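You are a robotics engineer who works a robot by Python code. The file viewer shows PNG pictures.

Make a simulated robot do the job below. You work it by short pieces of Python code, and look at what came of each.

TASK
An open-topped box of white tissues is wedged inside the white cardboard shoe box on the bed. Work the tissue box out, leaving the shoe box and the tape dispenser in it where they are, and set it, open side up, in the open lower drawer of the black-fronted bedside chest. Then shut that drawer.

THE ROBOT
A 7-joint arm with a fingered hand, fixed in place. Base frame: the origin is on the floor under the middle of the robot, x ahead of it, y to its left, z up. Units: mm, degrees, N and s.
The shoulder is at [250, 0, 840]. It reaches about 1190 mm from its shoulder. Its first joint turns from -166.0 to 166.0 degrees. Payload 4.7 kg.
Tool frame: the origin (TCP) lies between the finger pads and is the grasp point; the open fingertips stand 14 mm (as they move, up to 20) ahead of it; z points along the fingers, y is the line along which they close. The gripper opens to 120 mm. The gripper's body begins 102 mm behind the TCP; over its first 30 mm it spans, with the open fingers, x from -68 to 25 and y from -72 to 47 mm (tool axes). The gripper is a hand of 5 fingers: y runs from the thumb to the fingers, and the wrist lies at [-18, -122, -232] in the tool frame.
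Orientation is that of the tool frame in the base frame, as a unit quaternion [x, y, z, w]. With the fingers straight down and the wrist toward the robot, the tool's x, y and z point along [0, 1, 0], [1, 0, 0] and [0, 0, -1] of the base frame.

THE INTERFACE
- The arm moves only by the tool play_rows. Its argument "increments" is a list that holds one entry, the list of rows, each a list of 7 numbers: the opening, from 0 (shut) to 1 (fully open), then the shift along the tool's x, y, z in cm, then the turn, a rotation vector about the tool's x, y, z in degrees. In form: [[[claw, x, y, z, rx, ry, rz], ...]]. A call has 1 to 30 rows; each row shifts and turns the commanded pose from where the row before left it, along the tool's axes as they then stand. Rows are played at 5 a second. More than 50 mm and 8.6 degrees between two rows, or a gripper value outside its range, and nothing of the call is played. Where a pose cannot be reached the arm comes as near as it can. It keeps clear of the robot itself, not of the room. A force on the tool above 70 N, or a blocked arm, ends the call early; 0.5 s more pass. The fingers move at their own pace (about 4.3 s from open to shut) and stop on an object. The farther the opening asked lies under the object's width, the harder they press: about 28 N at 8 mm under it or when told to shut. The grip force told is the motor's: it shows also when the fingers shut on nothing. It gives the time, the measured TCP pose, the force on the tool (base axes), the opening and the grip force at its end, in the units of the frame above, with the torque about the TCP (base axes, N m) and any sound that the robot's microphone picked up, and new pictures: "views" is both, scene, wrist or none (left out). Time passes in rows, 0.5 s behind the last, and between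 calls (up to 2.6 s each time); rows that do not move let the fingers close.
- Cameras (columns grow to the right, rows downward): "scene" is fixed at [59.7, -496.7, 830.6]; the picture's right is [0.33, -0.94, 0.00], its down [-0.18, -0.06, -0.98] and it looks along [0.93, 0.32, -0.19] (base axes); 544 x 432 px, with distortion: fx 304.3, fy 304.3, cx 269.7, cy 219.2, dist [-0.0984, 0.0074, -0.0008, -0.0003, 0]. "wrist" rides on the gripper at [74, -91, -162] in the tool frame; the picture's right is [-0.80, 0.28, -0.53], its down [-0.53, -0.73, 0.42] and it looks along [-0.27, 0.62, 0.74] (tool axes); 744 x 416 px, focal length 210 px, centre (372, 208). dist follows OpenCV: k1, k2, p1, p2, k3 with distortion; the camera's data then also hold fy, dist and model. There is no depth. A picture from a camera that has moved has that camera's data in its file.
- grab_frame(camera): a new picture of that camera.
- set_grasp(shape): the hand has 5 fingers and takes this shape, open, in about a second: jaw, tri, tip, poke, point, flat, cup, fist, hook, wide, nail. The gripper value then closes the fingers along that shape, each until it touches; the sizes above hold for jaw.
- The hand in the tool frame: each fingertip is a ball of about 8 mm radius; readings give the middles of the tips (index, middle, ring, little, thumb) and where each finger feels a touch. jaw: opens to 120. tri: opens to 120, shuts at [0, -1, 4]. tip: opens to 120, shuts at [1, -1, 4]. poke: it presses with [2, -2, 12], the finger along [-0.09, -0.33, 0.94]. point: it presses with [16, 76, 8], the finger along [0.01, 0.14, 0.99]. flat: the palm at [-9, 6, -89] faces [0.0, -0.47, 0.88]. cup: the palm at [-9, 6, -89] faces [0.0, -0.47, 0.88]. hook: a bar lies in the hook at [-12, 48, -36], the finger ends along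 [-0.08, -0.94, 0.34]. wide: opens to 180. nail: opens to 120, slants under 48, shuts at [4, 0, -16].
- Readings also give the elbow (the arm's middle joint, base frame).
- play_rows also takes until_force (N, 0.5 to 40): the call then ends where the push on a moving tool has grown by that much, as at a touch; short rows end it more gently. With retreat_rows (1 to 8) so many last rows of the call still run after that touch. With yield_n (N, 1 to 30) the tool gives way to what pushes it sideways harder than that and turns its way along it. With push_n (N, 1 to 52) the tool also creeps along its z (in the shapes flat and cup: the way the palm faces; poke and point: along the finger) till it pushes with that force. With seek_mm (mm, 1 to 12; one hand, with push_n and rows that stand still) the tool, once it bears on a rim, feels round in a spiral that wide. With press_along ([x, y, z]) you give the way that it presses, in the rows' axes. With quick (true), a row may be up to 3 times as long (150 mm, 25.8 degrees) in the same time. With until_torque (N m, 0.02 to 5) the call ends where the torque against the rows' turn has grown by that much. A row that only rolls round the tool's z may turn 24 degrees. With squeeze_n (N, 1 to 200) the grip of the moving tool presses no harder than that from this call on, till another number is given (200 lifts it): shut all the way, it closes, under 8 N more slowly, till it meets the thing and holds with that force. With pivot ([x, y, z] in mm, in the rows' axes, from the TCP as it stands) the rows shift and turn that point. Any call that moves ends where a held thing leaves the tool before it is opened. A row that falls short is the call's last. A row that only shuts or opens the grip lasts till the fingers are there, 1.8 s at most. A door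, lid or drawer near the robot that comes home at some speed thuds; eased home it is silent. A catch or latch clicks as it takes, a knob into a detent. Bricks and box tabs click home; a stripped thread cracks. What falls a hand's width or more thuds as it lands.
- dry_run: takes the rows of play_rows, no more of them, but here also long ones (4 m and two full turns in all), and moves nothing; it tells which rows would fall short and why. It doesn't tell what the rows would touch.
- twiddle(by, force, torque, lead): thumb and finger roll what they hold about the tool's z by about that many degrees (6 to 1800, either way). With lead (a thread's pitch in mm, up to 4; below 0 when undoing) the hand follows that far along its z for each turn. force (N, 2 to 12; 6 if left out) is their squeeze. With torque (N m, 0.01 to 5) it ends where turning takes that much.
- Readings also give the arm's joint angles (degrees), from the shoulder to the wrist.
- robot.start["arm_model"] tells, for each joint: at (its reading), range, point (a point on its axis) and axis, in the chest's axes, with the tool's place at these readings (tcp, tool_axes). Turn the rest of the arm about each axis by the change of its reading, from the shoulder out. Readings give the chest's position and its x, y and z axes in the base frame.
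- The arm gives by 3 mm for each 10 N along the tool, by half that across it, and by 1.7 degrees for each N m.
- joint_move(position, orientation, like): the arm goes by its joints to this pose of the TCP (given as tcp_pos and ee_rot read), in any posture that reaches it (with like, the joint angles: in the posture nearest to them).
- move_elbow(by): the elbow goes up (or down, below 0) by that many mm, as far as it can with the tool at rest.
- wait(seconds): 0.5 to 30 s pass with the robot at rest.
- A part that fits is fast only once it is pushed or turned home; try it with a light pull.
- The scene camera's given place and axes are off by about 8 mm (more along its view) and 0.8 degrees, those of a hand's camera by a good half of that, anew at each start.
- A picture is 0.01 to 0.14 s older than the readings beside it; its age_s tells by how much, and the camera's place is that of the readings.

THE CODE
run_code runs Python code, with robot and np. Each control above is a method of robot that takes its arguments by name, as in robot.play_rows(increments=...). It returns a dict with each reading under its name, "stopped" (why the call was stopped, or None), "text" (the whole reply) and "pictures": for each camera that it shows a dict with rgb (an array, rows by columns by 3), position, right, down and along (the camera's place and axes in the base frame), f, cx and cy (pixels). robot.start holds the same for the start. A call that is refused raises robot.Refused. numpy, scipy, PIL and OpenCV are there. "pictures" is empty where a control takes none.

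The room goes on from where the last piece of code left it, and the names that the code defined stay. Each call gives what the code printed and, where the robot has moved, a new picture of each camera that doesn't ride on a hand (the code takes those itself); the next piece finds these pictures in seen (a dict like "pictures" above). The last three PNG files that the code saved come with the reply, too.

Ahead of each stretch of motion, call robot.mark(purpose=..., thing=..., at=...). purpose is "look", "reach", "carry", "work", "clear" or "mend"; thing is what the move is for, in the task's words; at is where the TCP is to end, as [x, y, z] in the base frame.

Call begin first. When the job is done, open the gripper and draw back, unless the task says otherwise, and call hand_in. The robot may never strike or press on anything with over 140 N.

Request:
begin()

```text
The code runs in /workdir/runs/start0.
clock: 0.0
tcp_pos: [685.7, -124.9, 723.4]
ee_rot: [0.707, 0.707, -0.001, 0.001]
ft_force: [1.0, 0.4, 0.2]
ft_torque: [-0.01, 0.0, 0.0]
finger_gap: 119.5
gripper_force: 0.0
shape: jaw
fingertips: [[6.6, 68.1, 4.3], [-12.8, 67.8, 4.8], [-33.0, 68.6, 0.9], [-50.9, 67.4, -22.0], [-0.3, -69.3, 2.9]]
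joint angles: [24.5, -46.9, 77.3, 98.8, 42.4, 21.7, -60.3]
elbow: [233.4, 7.4, 1194.5]
chest position: [250.2, 0.4, 839.6]
chest axes: [[1.0, -0.0002, -0.0001], [0.0002, 1.0, 0.0], [0.0001, 0.0, 1.0]]
at 0 s; pictures: scene
```

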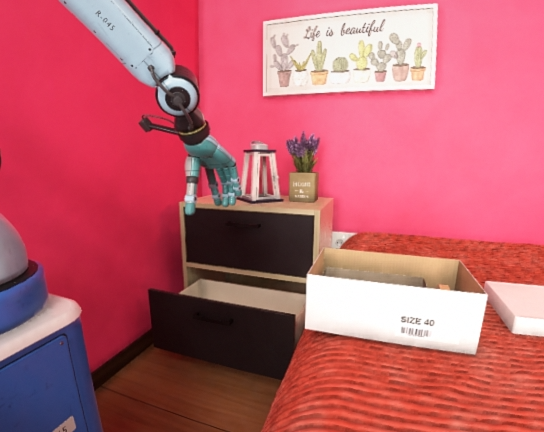

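```python
from PIL import Image
import cv2, json
print({k:v for k,v in robot.start.items() if k not in('pictures','text')})
def save(p,name,s=2):
    im=Image.fromarray(p['rgb']); im=im.resize((im.width*s,im.height*s),Image.LANCZOS); im.save(name)
r=robot.grab_frame(camera='wrist'); w0=r['pictures']['wrist']; print({k:v for k,v in w0.items() if k!='rgb'})
r=robot.grab_frame(camera='scene'); s0=r['pictures']['scene']; print({k:v for k,v in s0.items() if k!='rgb'})
save(w0,'w0.png'); save(s0,'s0.png',3)
```

```text
{'stopped': None, 'clock': 0.0, 'tcp_pos': [685.7, -124.9, 723.4], 'ee_rot': [0.707, 0.707, -0.001, 0.001], 'ft_force': [1.0, 0.4, 0.2], 'ft_torque': [-0.01, 0.0, 0.0], 'finger_gap': 119.5, 'gripper_force': 0.0, 'shape': 'jaw', 'fingertips': [[6.6, 68.1, 4.3], [-12.8, 67.8, 4.8], [-33.0, 68.6, 0.9], [-50.9, 67.4, -22.0], [-0.3, -69.3, 2.9]], 'joint angles': [24.5, -46.9, 77.3, 98.8, 42.4, 21.7, -60.3], 'elbow': [233.4, 7.4, 1194.5], 'chest position': [250.2, 0.4, 839.6], 'chest axes': [[1.0, -0.0002, -0.0001], [0.0002, 1.0, 0.0], [0.0001, 0.0, 1.0]], 'arm_model': {'at': [24.48, -46.95, 77.32, 98.84, 42.43, 21.68, -60.32], 'range': [[-164.0, 164.0], [-84.0, 118.0], [-26.0, 95.0], [2.0, 147.0], [-164.0, 164.0], [-115.0, 115.0], [-172.0, 172.0]], 'point': [[-0.1, 0.0, -159.9], [-0.1, 0.0, 0.1], [-162.2, 73.8, 166.5], [-16.7, 7.5, 355.4], [105.4, -48.0, 300.9], [312.7, -142.4, 115.0], [354.9, -142.4, 59.1]], 'axis': [[0.0001, 0.0, -1.0], [0.4143, 0.9101, 0.0], [0.4143, 0.9101, 0.0], [0.4143, 0.9101, 0.0], [0.7053, -0.321, -0.6321], [0.694, 0.495, 0.5229], [0.6018, -0.0001, -0.7986]], 'slides': [False, False, False, False, False, False, False], 'tcp': [435.2, -124.6, -117.3], 'tool_axes': [[0.0002, 1.0, 0.0], [1.0, -0.0002, 0.0], [0.0, 0.0, -1.0]]}}
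{'position': array([594.3, -51.4, 883.3]), 'right': array([ 0.2785, -0.8038,  0.5256]), 'down': array([-0.7323, -0.5318, -0.4254]), 'along': array([ 0.6215, -0.2665, -0.7367]), 'f': 209.5, 'cx': 372.0, 'cy': 208.0, 'age_s': 0.023}
{'position': array([  59.7, -496.7,  830.6]), 'right': array([ 0.3281, -0.9446,  0.    ]), 'down': array([-0.1778, -0.0617, -0.9821]), 'along': array([ 0.9278,  0.3222, -0.1882]), 'f': 304.3, 'cx': 269.7, 'cy': 219.2, 'fy': 304.3, 'dist': array([-0.0984,  0.0074, -0.0008, -0.0003,  0.    ]), 'model': 'radial', 'age_s': 0.024}
at 0 s; pictures: w0.png, s0.png
```

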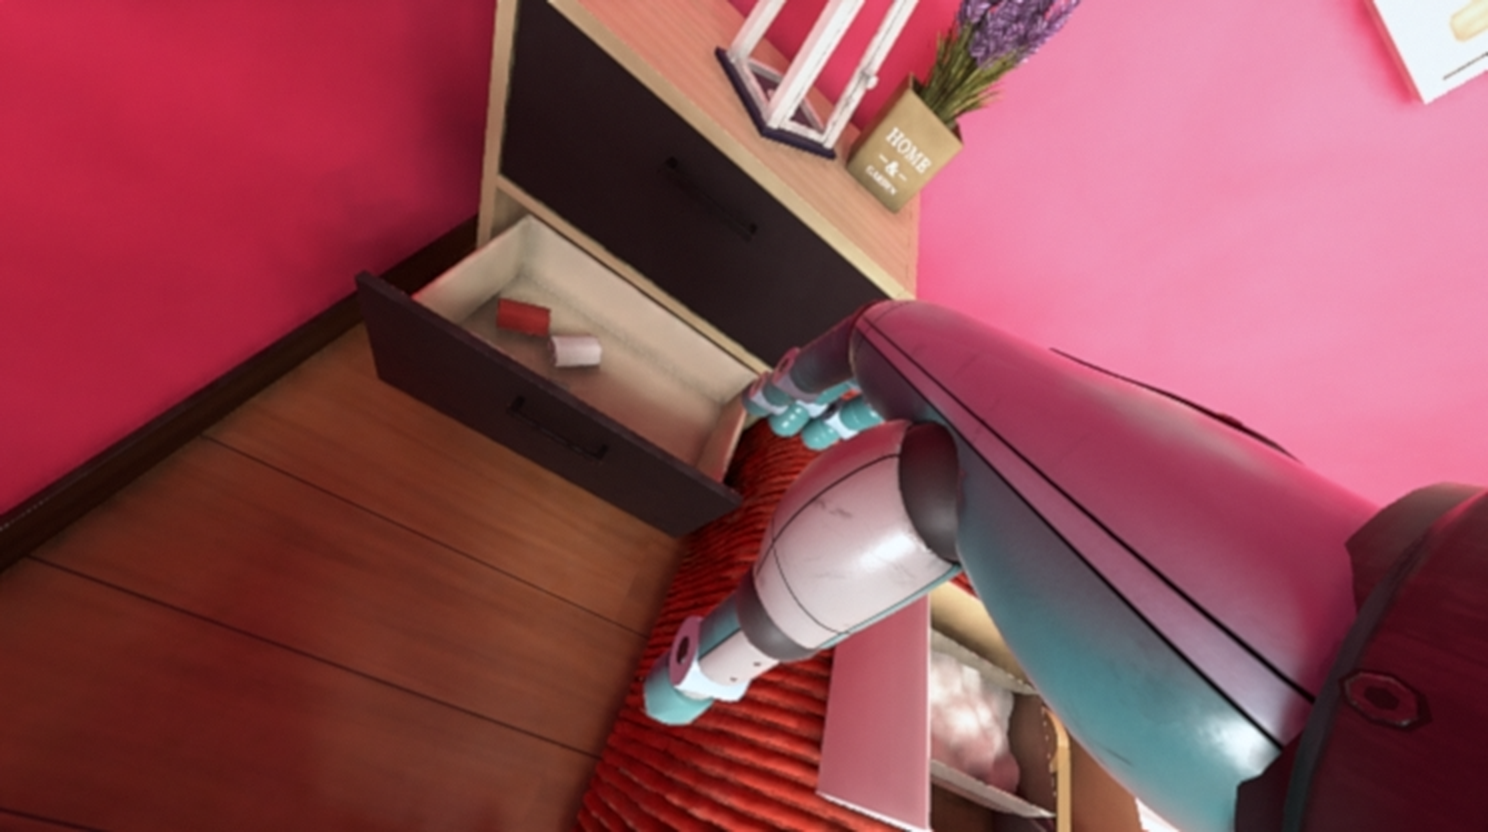

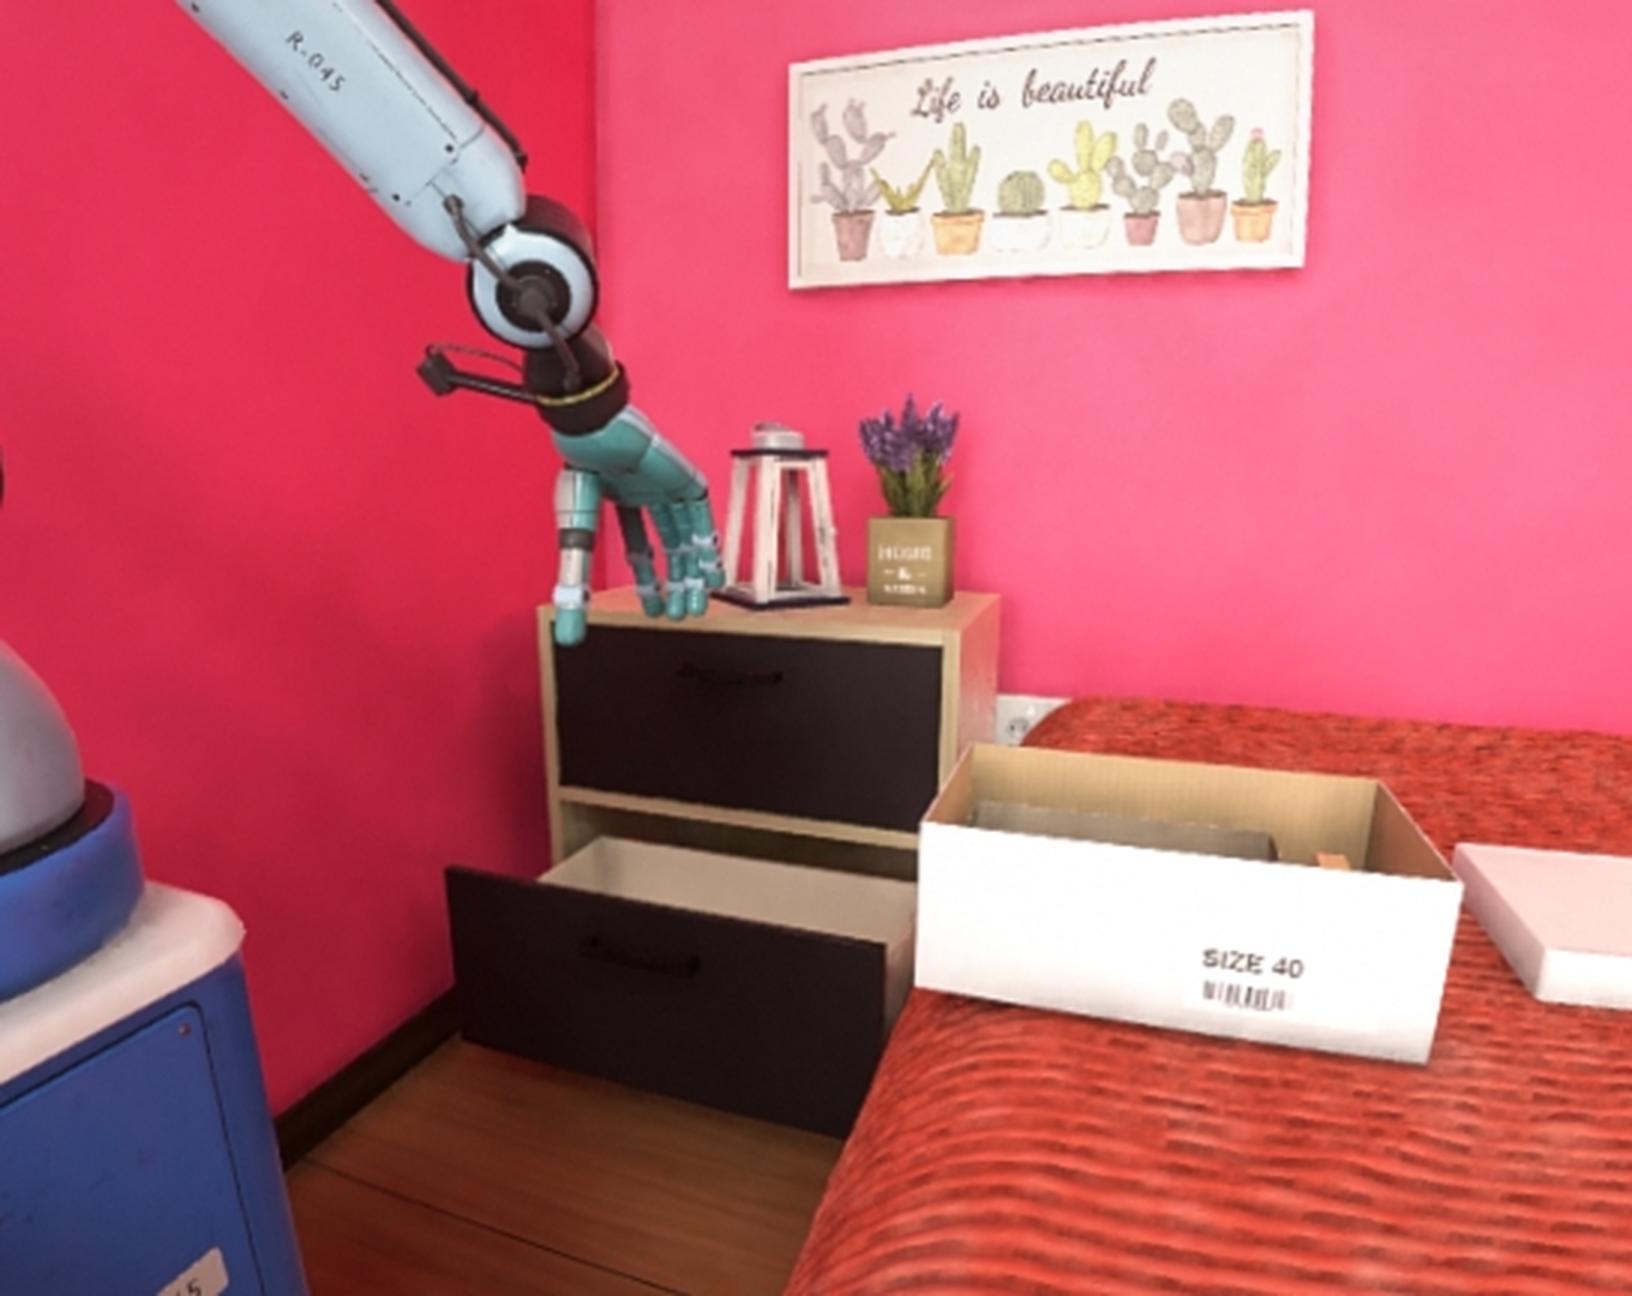

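```python
from scipy.spatial.transform import Rotation as R
def ray(p,u,v):
    if 'dist' in p and p.get('dist') is not None:
        K=np.array([[p['f'],0,p['cx']],[0,p.get('fy',p['f']),p['cy']],[0,0,1]])
        x,y=cv2.undistortPointsIter(np.array([[[u,v]]],float),K,np.array(p['dist'],float),None,None,(3,100,1e-9))[0,0]
    else:
        x=(u-p['cx'])/p['f'];y=(v-p['cy'])/p['f']
    d=x*np.array(p['right'])+y*np.array(p['down'])+np.array(p['along'])
    return np.array(p['position'],float),d/np.linalg.norm(d)
def proj(p,X):
    X=np.atleast_2d(X)-np.array(p['position'])
    c=np.stack([X@p['right'],X@p['down'],X@p['along']],1)
    if p.get('dist') is not None:
        K=np.array([[p['f'],0,p['cx']],[0,p.get('fy',p['f']),p['cy']],[0,0,1]])
        return cv2.projectPoints(c,np.zeros(3),np.zeros(3),K,np.array(p['dist'],float))[0][:,0]
    return np.stack([p['cx']+p['f']*c[:,0]/c[:,2],p['cy']+p['f']*c[:,1]/c[:,2]],1)
def tri(*rays):
    A=np.zeros((3,3));b=np.zeros(3)
    for o,d in rays:
        M=np.eye(3)-np.outer(d,d);A+=M;b+=M@o
    X=np.linalg.solve(A,b)
    return X.round(1),[round(float(np.linalg.norm(np.cross(X-o,d))),1) for o,d in rays]
def onz(r,z):
    o,d=r; return (o+d*(z-o[2])/d[2]).round(1)
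def rs(p,u,v,s): return ray(p,(u+.5)/s-.5,(v+.5)/s-.5)
def crop(p,box,name,s=6,gamma=1):
    x0,y0,x1,y1=box
    a=p['rgb'][y0:y1,x0:x1]
    a=(255*(a/255.)**gamma).astype(np.uint8)
    a=cv2.resize(a,None,fx=s,fy=s,interpolation=cv2.INTER_CUBIC)
    for x in range((x0//20+1)*20,x1,20):
        X=int((x-x0+.5)*s); cv2.line(a,(X,0),(X,8),(0,255,0),1); cv2.putText(a,str(x),(X-12,20),0,.4,(0,255,0),1)
    for y in range((y0//20+1)*20,y1,20):
        Y=int((y-y0+.5)*s); cv2.line(a,(0,Y),(8,Y),(0,255,0),1); cv2.putText(a,str(y),(10,Y+4),0,.4,(0,255,0),1)
    Image.fromarray(a).save(name)
for n,w,s in [('dr TL',(360,274),(447,868)),('dr TR',(742,499),(884,944)),('dr BL',(381,378),(463,1040)),('box near-left bottom',(819,793),(916,985)),('box near-left top',(930,831),(921,823)),('chest top front right',(912,298),(960,632)),('drawer inner back left',(530,215),(601,838)),('upper drawer BL',(500,174),(560,786)),('handle L',(517,402),(592,945)),('handle R',(604,451),(697,963)),('pot',(896,212),(943,608))]:
    print(n,tri(rs(w0,*w,2),rs(s0,*s,3)))
crop(w0,(390,270,600,416),'a.png',6,.8)
crop(s0,(295,230,500,365),'b.png',7)
```

```text
dr TL (array([886.4, 260.6, 371.3]), [1.6, 1.6])
dr TR (array([ 896.3, -284.8,  364. ]), [2.6, 2.6])
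dr BL (array([884.7, 262.9, 131.1]), [1.9, 1.9])
box near-left bottom (array([ 599.9, -382.5,  502.8]), [1.7, 1.7])
box near-left top (array([ 600.7, -382.8,  617.9]), [1.2, 1.2])
chest top front right (array([1145.2, -309.3,  650.3]), [5.2, 5.2])
drawer inner back left (array([1205.8,  244.1,  293.3]), [0.6, 0.6])
upper drawer BL (array([1126.8,  257.4,  401.8]), [0.9, 0.9])
handle L (array([876.5,  54.1, 312.2]), [1.7, 1.7])
handle R (array([877.5, -78.1, 313.9]), [3.0, 3.0])
pot (array([1326.8, -254.2,  656.1]), [2.9, 2.9])
at 0 s; pictures: a.png, b.png
```

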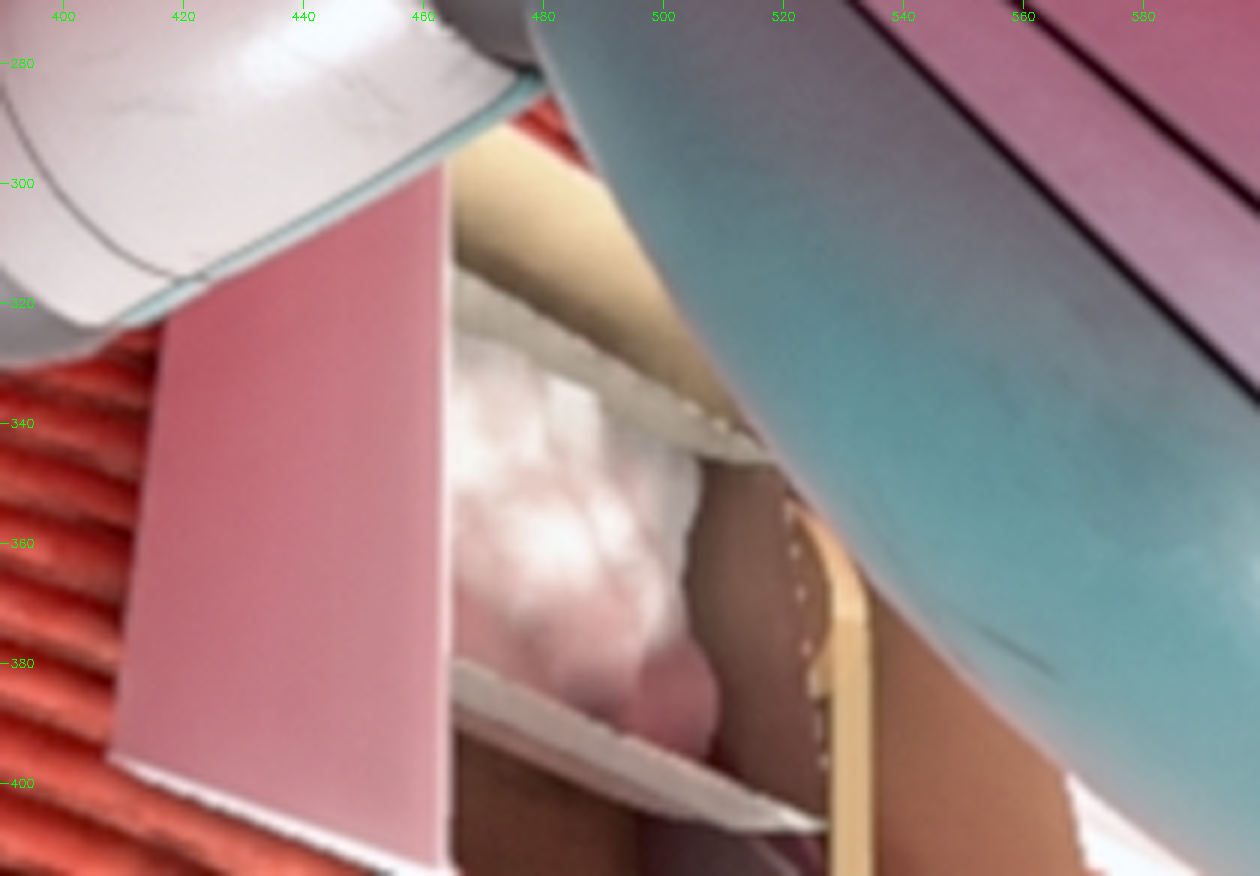

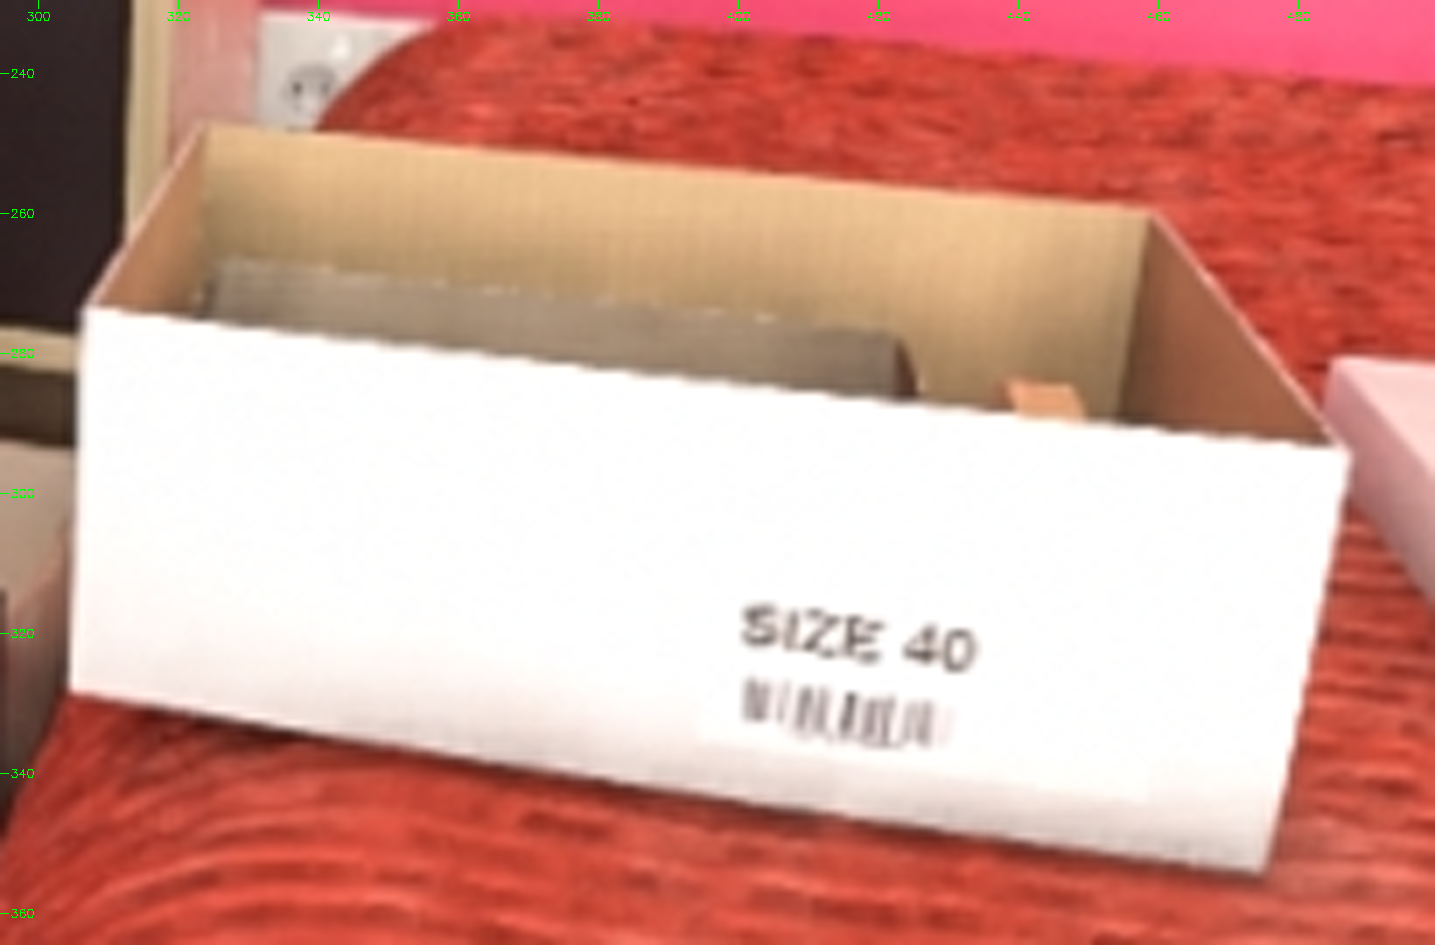

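```python
def cp(box,s,u,v): return (box[0]+(u+.5)/s-.5, box[1]+(v+.5)/s-.5)
B=(295,230)
for n,(u,v),z in [('NL',(83,308),618),('FL',(205,124),618),('FR',(1153,209),618),('NR',(1350,453),618),('NRb',(1266,873),503),('NLb',(70,692),503),('t FL',(222,260),580),('t FR',(900,335),580),('tape',(1040,383),580)]:
    print(n,onz(ray(s0,*cp(B,7,u,v)),z))
print(tri(ray(s0,*cp(B,7,900,335)),ray(w0,*cp((390,270),6,780,455))))
print(tri(ray(s0,*cp(B,7,1010,383)),ray(w0,*cp((390,270),6,835,620))))
crop(w0,(160,90,400,280),'a.png',6,.7)
crop(s0,(135,190,345,390),'b.png',6,.7)
```

```text
NL [ 605.3 -382.1  618. ]
FL [ 798.1 -384.3  618. ]
FR [ 792.1 -694.3  618. ]
NR [ 597.7 -693.9  618. ]
NRb [ 597.8 -693.5  503. ]
NLb [ 600.2 -382.9  503. ]
t FL [ 762.9 -397.4  580. ]
t FR [ 756.8 -615.6  580. ]
tape [ 726.2 -651.8  580. ]
(array([ 755.4, -614.5,  578.3]), [2.3, 2.3])
(array([ 710.7, -638. ,  579.8]), [5.3, 5.3])
at 0 s; pictures: a.png, b.png
```

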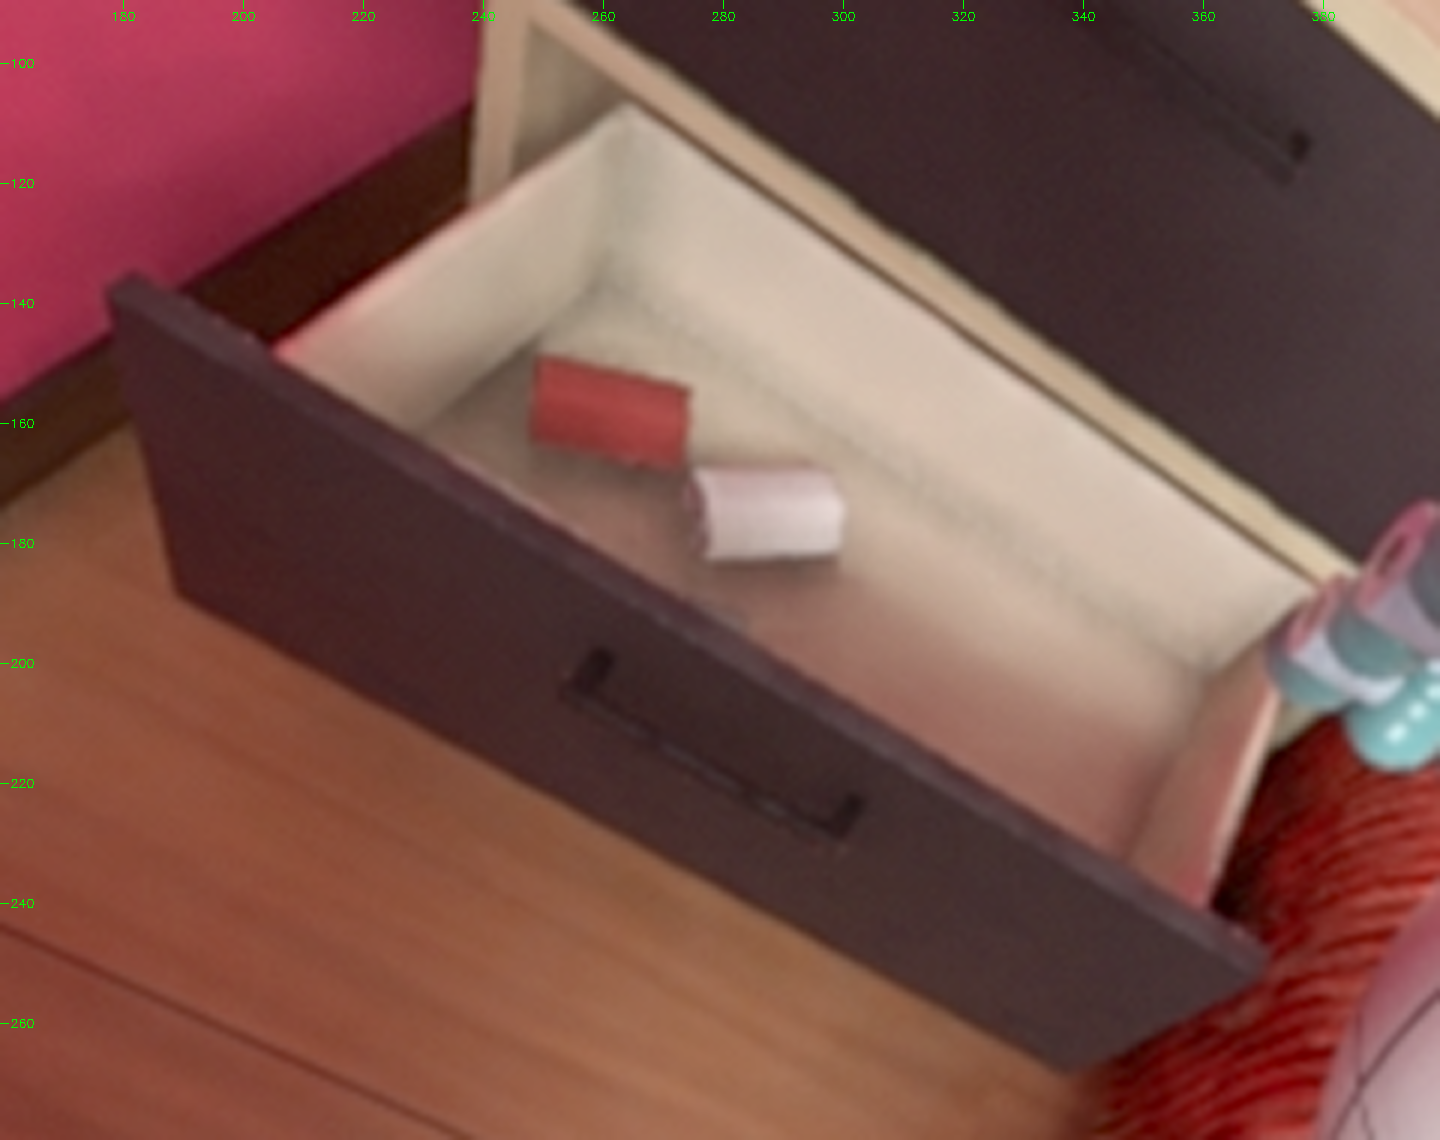

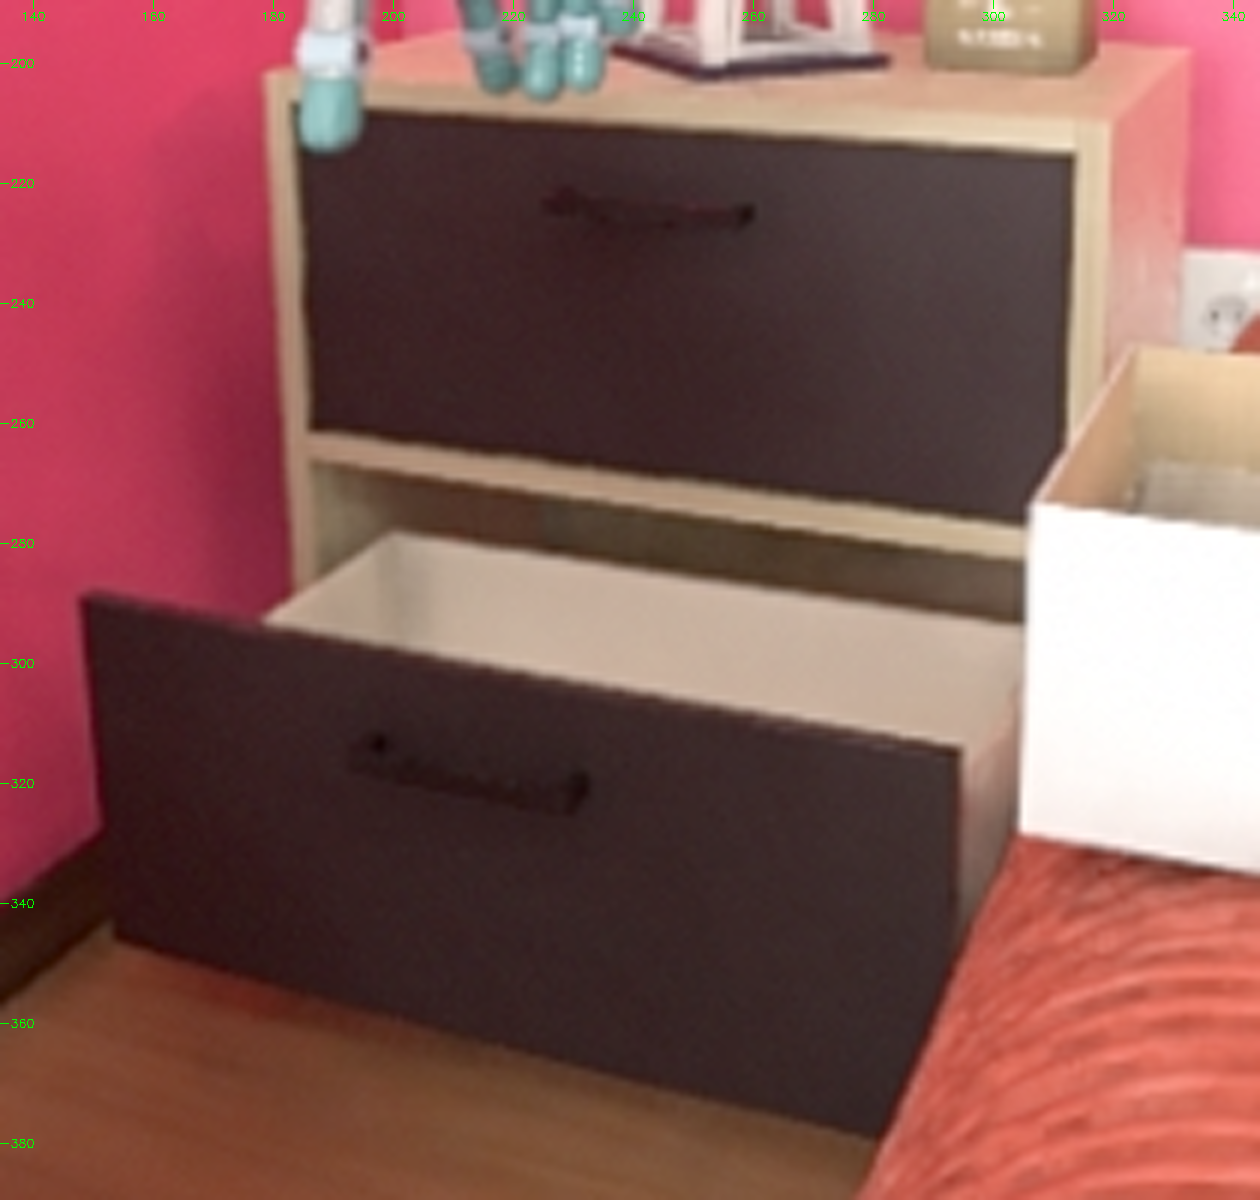

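```python
A=(160,90)
def onx(r,x):
    o,d=r; return (o+d*(x-o[0])/d[0]).round(1)
print('back-left bottom',onx(ray(w0,*cp(A,6,605,285)),1206),'back-right bottom',onx(ray(w0,*cp(A,6,1200,680)),1212))
for n,(u,v),z in [('redL',(535,400),170),('redR',(688,428),170),('whL',(695,512),175),('whR',(842,512),175)]:
    print(n,onz(ray(w0,*cp(A,6,u,v)),z))
A=(390,270)
for n,(u,v) in [('far1',(455,265)),('far2',(770,445)),('near1',(455,660)),('near2',(825,822)),('near1b',(455,705)),('near2b',(740,830)),('right1',(790,510)),('right2',(823,765)),('tape',(835,620)),('tape',(835,870)),('tape',(870,870))]:
    print(n,onz(ray(w0,*cp(A,6,u,v)),578))
print(onz(ray(w0,*cp(A,6,505,122)),618),onz(ray(w0,*cp(A,6,450,160)),618),onz(ray(w0,*cp(A,6,1070,775)),618))
print(robot.start['text'])
```

```text
back-left bottom [1206.   238.4  143. ] back-right bottom [1212.  -255.7  131.9]
redL [1078.4  204.7  170. ]
redR [1122.3  132.1  170. ]
whL [1067.2   94.7  175. ]
whR [1128.5   26.9  175. ]
far1 [ 754.4 -431.8  578. ]
far2 [ 755.4 -604.6  578. ]
near1 [ 646.7 -432.   578. ]
near2 [ 648.6 -606.7  578. ]
near1b [ 636.5 -432.   578. ]
near2b [ 636.9 -560.   578. ]
right1 [ 736.6 -611.8  578. ]
right2 [ 663.6 -610.1  578. ]
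tape [ 708.4 -630.5  578. ]
tape [ 637.4 -608.6  578. ]
tape [ 641.4 -628.6  578. ]
[ 787.  -405.6  618. ] [ 763.5 -379.6  618. ] [ 684.6 -681.6  618. ]
clock: 0.0
tcp_pos: [685.7, -124.9, 723.4]
ee_rot: [0.707, 0.707, -0.001, 0.001]
ft_force: [1.0, 0.4, 0.2]
ft_torque: [-0.01, 0.0, 0.0]
finger_gap: 119.5
gripper_force: 0.0
shape: jaw
fingertips: [[6.6, 68.1, 4.3], [-12.8, 67.8, 4.8], [-33.0, 68.6, 0.9], [-50.9, 67.4, -22.0], [-0.3, -69.3, 2.9]]
joint angles: [24.5, -46.9, 77.3, 98.8, 42.4, 21.7, -60.3]
elbow: [233.4, 7.4, 1194.5]
chest position: [250.2, 0.4, 839.6]
chest axes: [[1.0, -0.0002, -0.0001], [0.0002, 1.0, 0.0], [0.0001, 0.0, 1.0]]
at 0 s; pictures: none, as the robot has not moved
```

```python
st=dict(robot.start)
R0=np.array([[0,1,0],[1,0,0],[0,0,-1]],float).T
def pose(): return np.array(st['tcp_pos'],float),R.from_quat(st['ee_rot']).as_matrix()
def rows_from(poses,claws,p0=None,M0=None):
    if p0 is None: p0,M0=pose()
    out=[]
    if np.isscalar(claws): claws=[claws]*len(poses)
    for (p,M),c in zip(poses,claws):
        d=M0.T@(np.array(p)-p0)/10; rv=R.from_matrix(M0.T@M).as_rotvec(degrees=True)
        out.append([float(c)]+[float(x) for x in d]+[float(x) for x in rv]); p0=np.array(p,float);M0=M
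    return out
def line(p1,M1,n,p0=None,M0=None,ease=True):
    if p0 is None: p0,M0=pose()
    rv=R.from_matrix(M0.T@M1).as_rotvec(); out=[]
    for i in range(1,n+1):
        t=i/n; s=(t*t*(3-2*t)) if ease else t
        out.append((p0+(np.array(p1)-p0)*s,M0@R.from_rotvec(rv*s).as_matrix()))
    return out
def play(rows,**k):
    global st
    r=robot.play_rows(increments=[rows],**k); st=r; print(r['text']); return r
robot.mark(purpose='reach',thing='tissue box',at=[700,-505,690])
r=play(rows_from(line([695,-340,712],R0,8),1.0),views='wrist'); w1=r['pictures']['wrist']; save(w1,'w1.png')
crop(w1,(310,240,560,416),'a.png',6,.8)
```

```text
clock: 2.1
tcp_pos: [694.2, -339.5, 710.3]
ee_rot: [0.707, 0.707, 0.0, 0.0]
ft_force: [-0.3, -1.4, -1.8]
ft_torque: [0.03, 0.02, -0.03]
finger_gap: 119.5
gripper_force: 0.0
shape: jaw
fingertips: [[6.6, 68.1, 4.3], [-12.8, 67.8, 4.8], [-33.0, 68.6, 0.9], [-50.9, 67.4, -22.0], [-0.3, -69.3, 2.9]]
joint angles: [48.0, -29.1, 83.6, 71.0, 47.1, 37.7, -82.0]
elbow: [321.1, -76.4, 1161.9]
joints allow a turn about the tool's z of: [30.0, -130.0]
chest position: [250.2, 0.5, 839.6]
chest axes: [[1.0, 0.0, -0.0001], [0.0, 1.0, 0.0001], [0.0001, -0.0001, 1.0]]
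at 2 s; pictures: scene, w1.png, a.png
```

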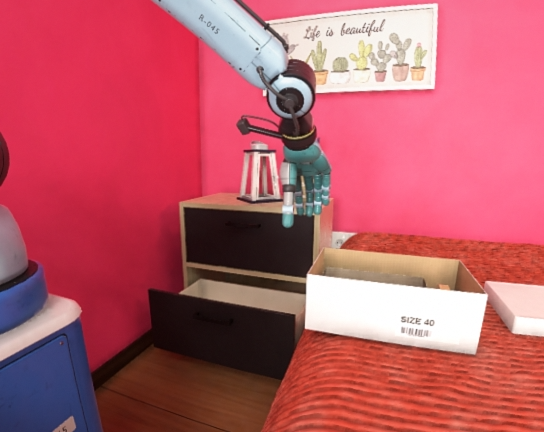

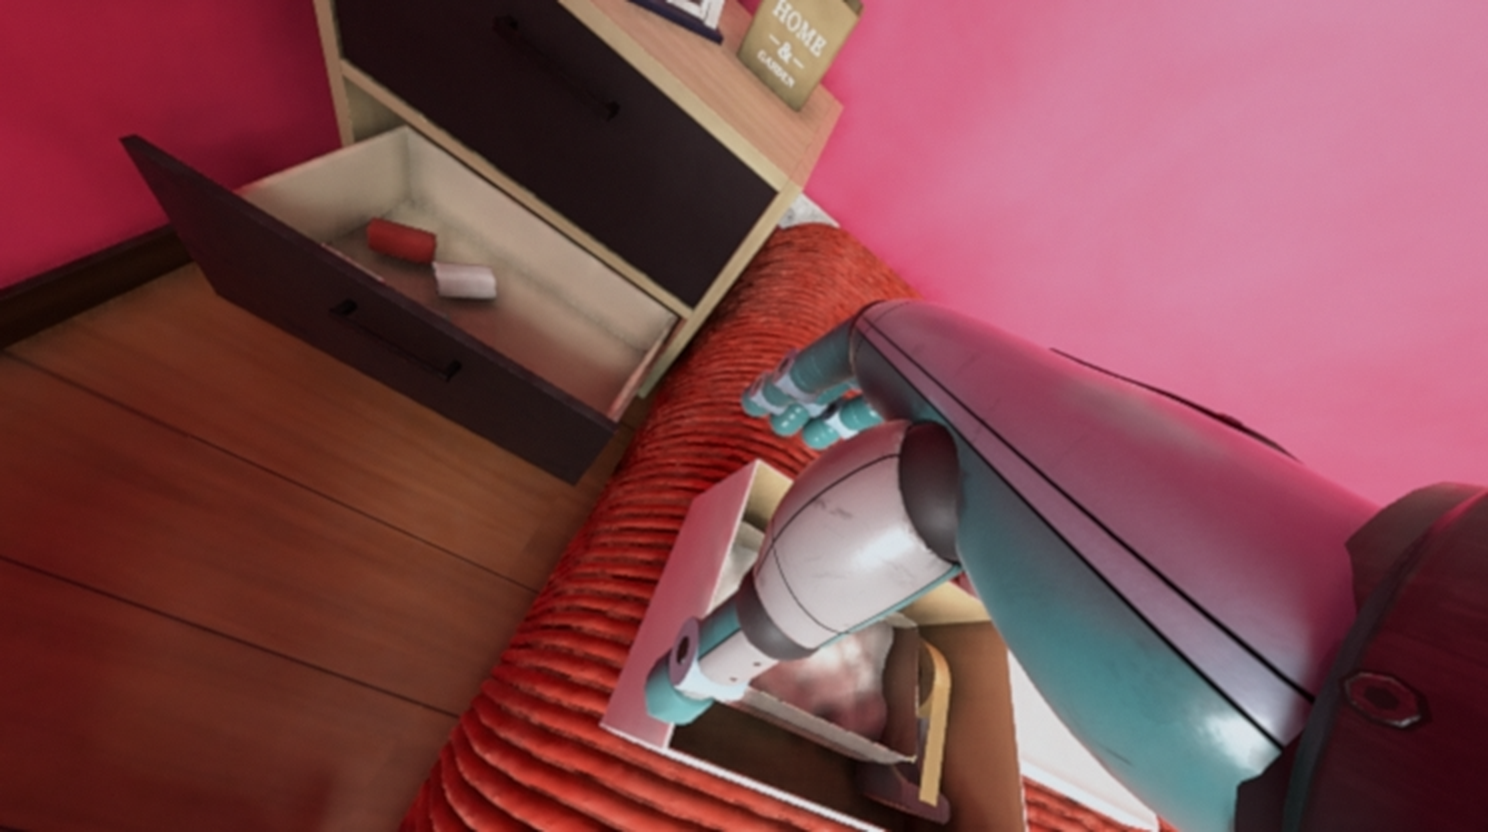

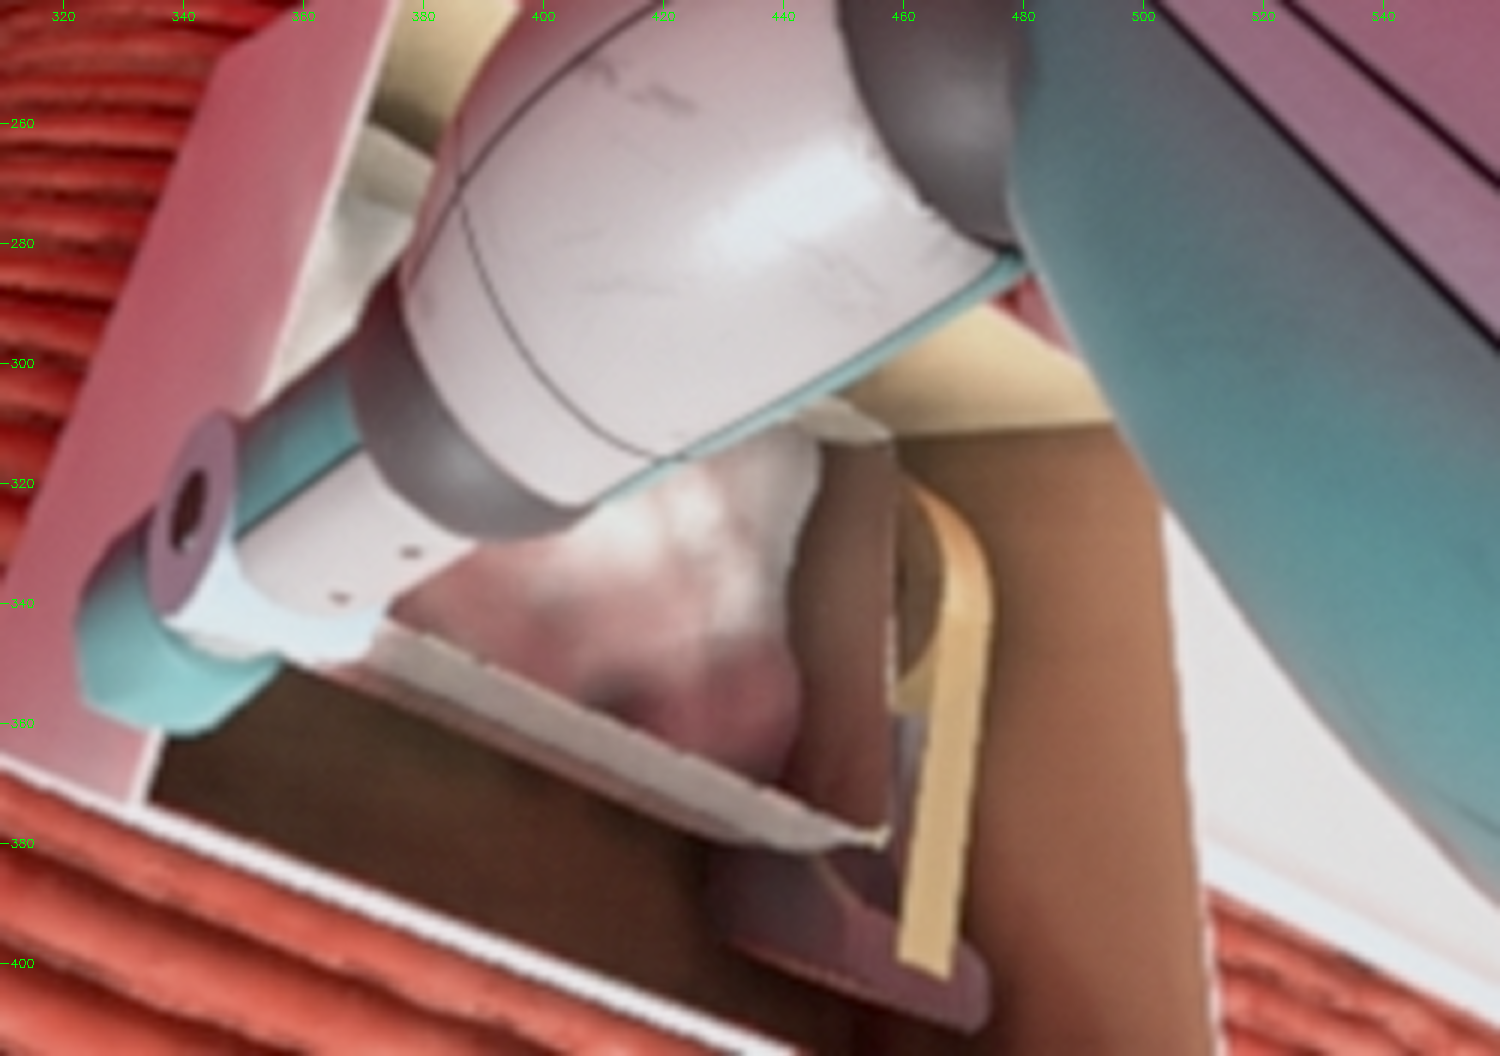

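```python
A0=(390,270);A1=(310,240)
print('FR',tri(ray(s0,*cp(B,7,900,335)),ray(w0,*cp(A0,6,780,455)),ray(w1,*cp(A1,6,893,432))))
print('NR',tri(ray(w0,*cp(A0,6,828,824)),ray(w1,*cp(A1,6,885,840))))
for n,(u,v) in [('far1',(368,122)),('far2',(893,432)),('near1',(390,618)),('near2',(885,840)),('near1b',(330,672)),('near2b',(720,845))]:
    print(n,onz(ray(w1,*cp(A1,6,u,v)),578),onz(ray(w1,*cp(A1,6,u,v)),506))
print('shoe NL',tri(ray(s0,*cp(B,7,83,308)),ray(w0,*cp(A0,6,447,870)),ray(w1,*cp(A1,6,135,812))))
print('shoe FL',tri(ray(s0,*cp(B,7,205,124)),rs(w1,757,461,2)))
for n,a,b,s in [('dr TL',(356,277),(121,139),(447,868)),('dr TR',(742,502),(615,430),(884,944)),('inner back left',(530,215),(406,126),(601,838)),('upper drawer BL',(500,174),(344,58),(560,786))]:
    print(n,tri(rs(w0,*a,2),rs(w1,*b,2)),tri(rs(w0,*a,2),rs(w1,*b,2),rs(s0,*s,3)))
print('white',tri(rs(w0,600,351,2),rs(w1,495,283,2)),'backright floor',tri(rs(w0,720,407,2),rs(w1,640,350,2)))
print('upper BR',tri(rs(w1,694,309,2),rs(s0,938,833,3)),'upper TR',tri(rs(w1,779,192,2),rs(s0,942,647,3)))
def dry(poses):
    r=robot.dry_run(increments=[rows_from(poses,1.0)]); print(r['text']); return r
r=dry([([700,-505,690],R0),([700,-505,545],R0),([700,-505,700],R0),([1010,-140,700],R0),([1010,-140,185],R0)])
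```

```text
FR (array([ 754.5, -613.7,  577.9]), [3.2, 1.6, 1.8])
NR (array([ 649.1, -617.7,  572.8]), [0.2, 0.2])
far1 [ 755.  -402.7  578. ] [ 792.3 -436.2  506. ]
far2 [ 752.9 -611.3  578. ] [ 789.6 -696.   506. ]
near1 [ 648.  -446.4  578. ] [ 659.  -490.7  506. ]
near2 [ 648.1 -611.5  578. ] [ 659.1 -696.3  506. ]
near1b [ 633.6 -434.6  578. ] [ 641.1 -475.9  506. ]
near2b [ 632.5 -553.5  578. ] [ 639.7 -624.1  506. ]
shoe NL (array([ 600.5, -381.7,  618.2]), [2.0, 1.6, 0.9])
shoe FL (array([ 786.5, -383.4,  619.3]), [3.2, 3.2])
dr TL (array([890.8, 268.3, 356.1]), [0.7, 0.7]) (array([882.6, 257.6, 371.3]), [1.7, 3.7, 2.4])
dr TR (array([ 890.7, -285.5,  360.1]), [1.2, 1.2]) (array([ 888.2, -285.5,  367.3]), [2.8, 2.6, 4.2])
inner back left (array([1228.9,  254.6,  271.6]), [0.1, 0.1]) (array([1211.1,  244.7,  289.2]), [1.1, 4.5, 3.4])
upper drawer BL (array([1154. ,  271.7,  379.2]), [1.0, 1.0]) (array([1136.3,  260.6,  395.7]), [1.5, 5.3, 4.6])
white (array([1131.4,   27.3,  169.3]), [0.4, 0.4]) backright floor (array([1189.9, -249.4,  162.7]), [3.3, 3.3])
upper BR (array([1137.2, -291.1,  397. ]), [2.7, 2.7]) upper TR (array([1126.8, -291.8,  637.4]), [2.1, 2.1])
every row is in reach
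fingertips at the last pose, as now bent (base frame): [[1078.0, -131.0, 182.0], [1078.0, -151.0, 181.0], [1079.0, -171.0, 186.0], [1077.0, -190.0, 208.0], [941.0, -138.0, 183.0]]
at 2 s; pictures: scene
```

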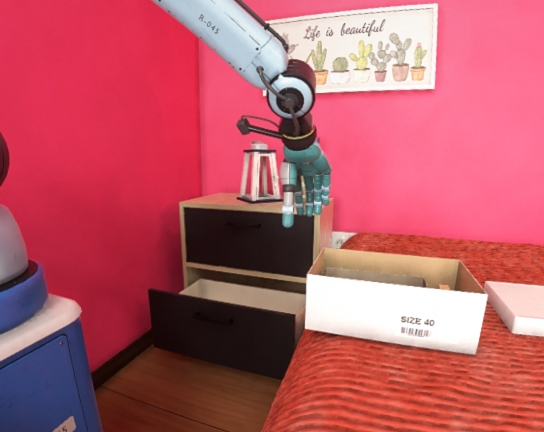

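```python
robot.mark(purpose='reach',thing='tissue box',at=[698,-498,665])
r=play(rows_from(line([698,-498,665],R0,7),1.0),views='both'); w2=r['pictures']['wrist']; s2=r['pictures']['scene']; save(w2,'w2.png')
crop(w2,(160,140,460,416),'a.png',5,.7)
crop(s2,(295,130,500,365),'b.png',6)
```

```text
clock: 4.0
tcp_pos: [698.1, -498.3, 663.8]
ee_rot: [0.707, 0.707, 0.0, 0.0]
ft_force: [-1.0, 0.0, 0.8]
ft_torque: [-0.01, -0.03, 0.03]
finger_gap: 119.5
gripper_force: 0.1
shape: jaw
fingertips: [[6.6, 68.1, 4.3], [-12.8, 67.8, 4.8], [-33.0, 68.6, 0.9], [-50.9, 67.4, -22.0], [-0.3, -69.3, 2.9]]
joint angles: [57.8, -3.8, 78.2, 50.2, 46.9, 44.2, -89.2]
elbow: [373.8, -197.6, 1108.9]
joints allow a turn about the tool's z of: [40.0, -120.0]
chest position: [250.2, 0.4, 839.6]
chest axes: [[1.0, 0.0001, -0.0001], [-0.0001, 1.0, 0.0001], [0.0001, -0.0001, 1.0]]
at 4 s; pictures: scene, w2.png, a.png, b.png
```

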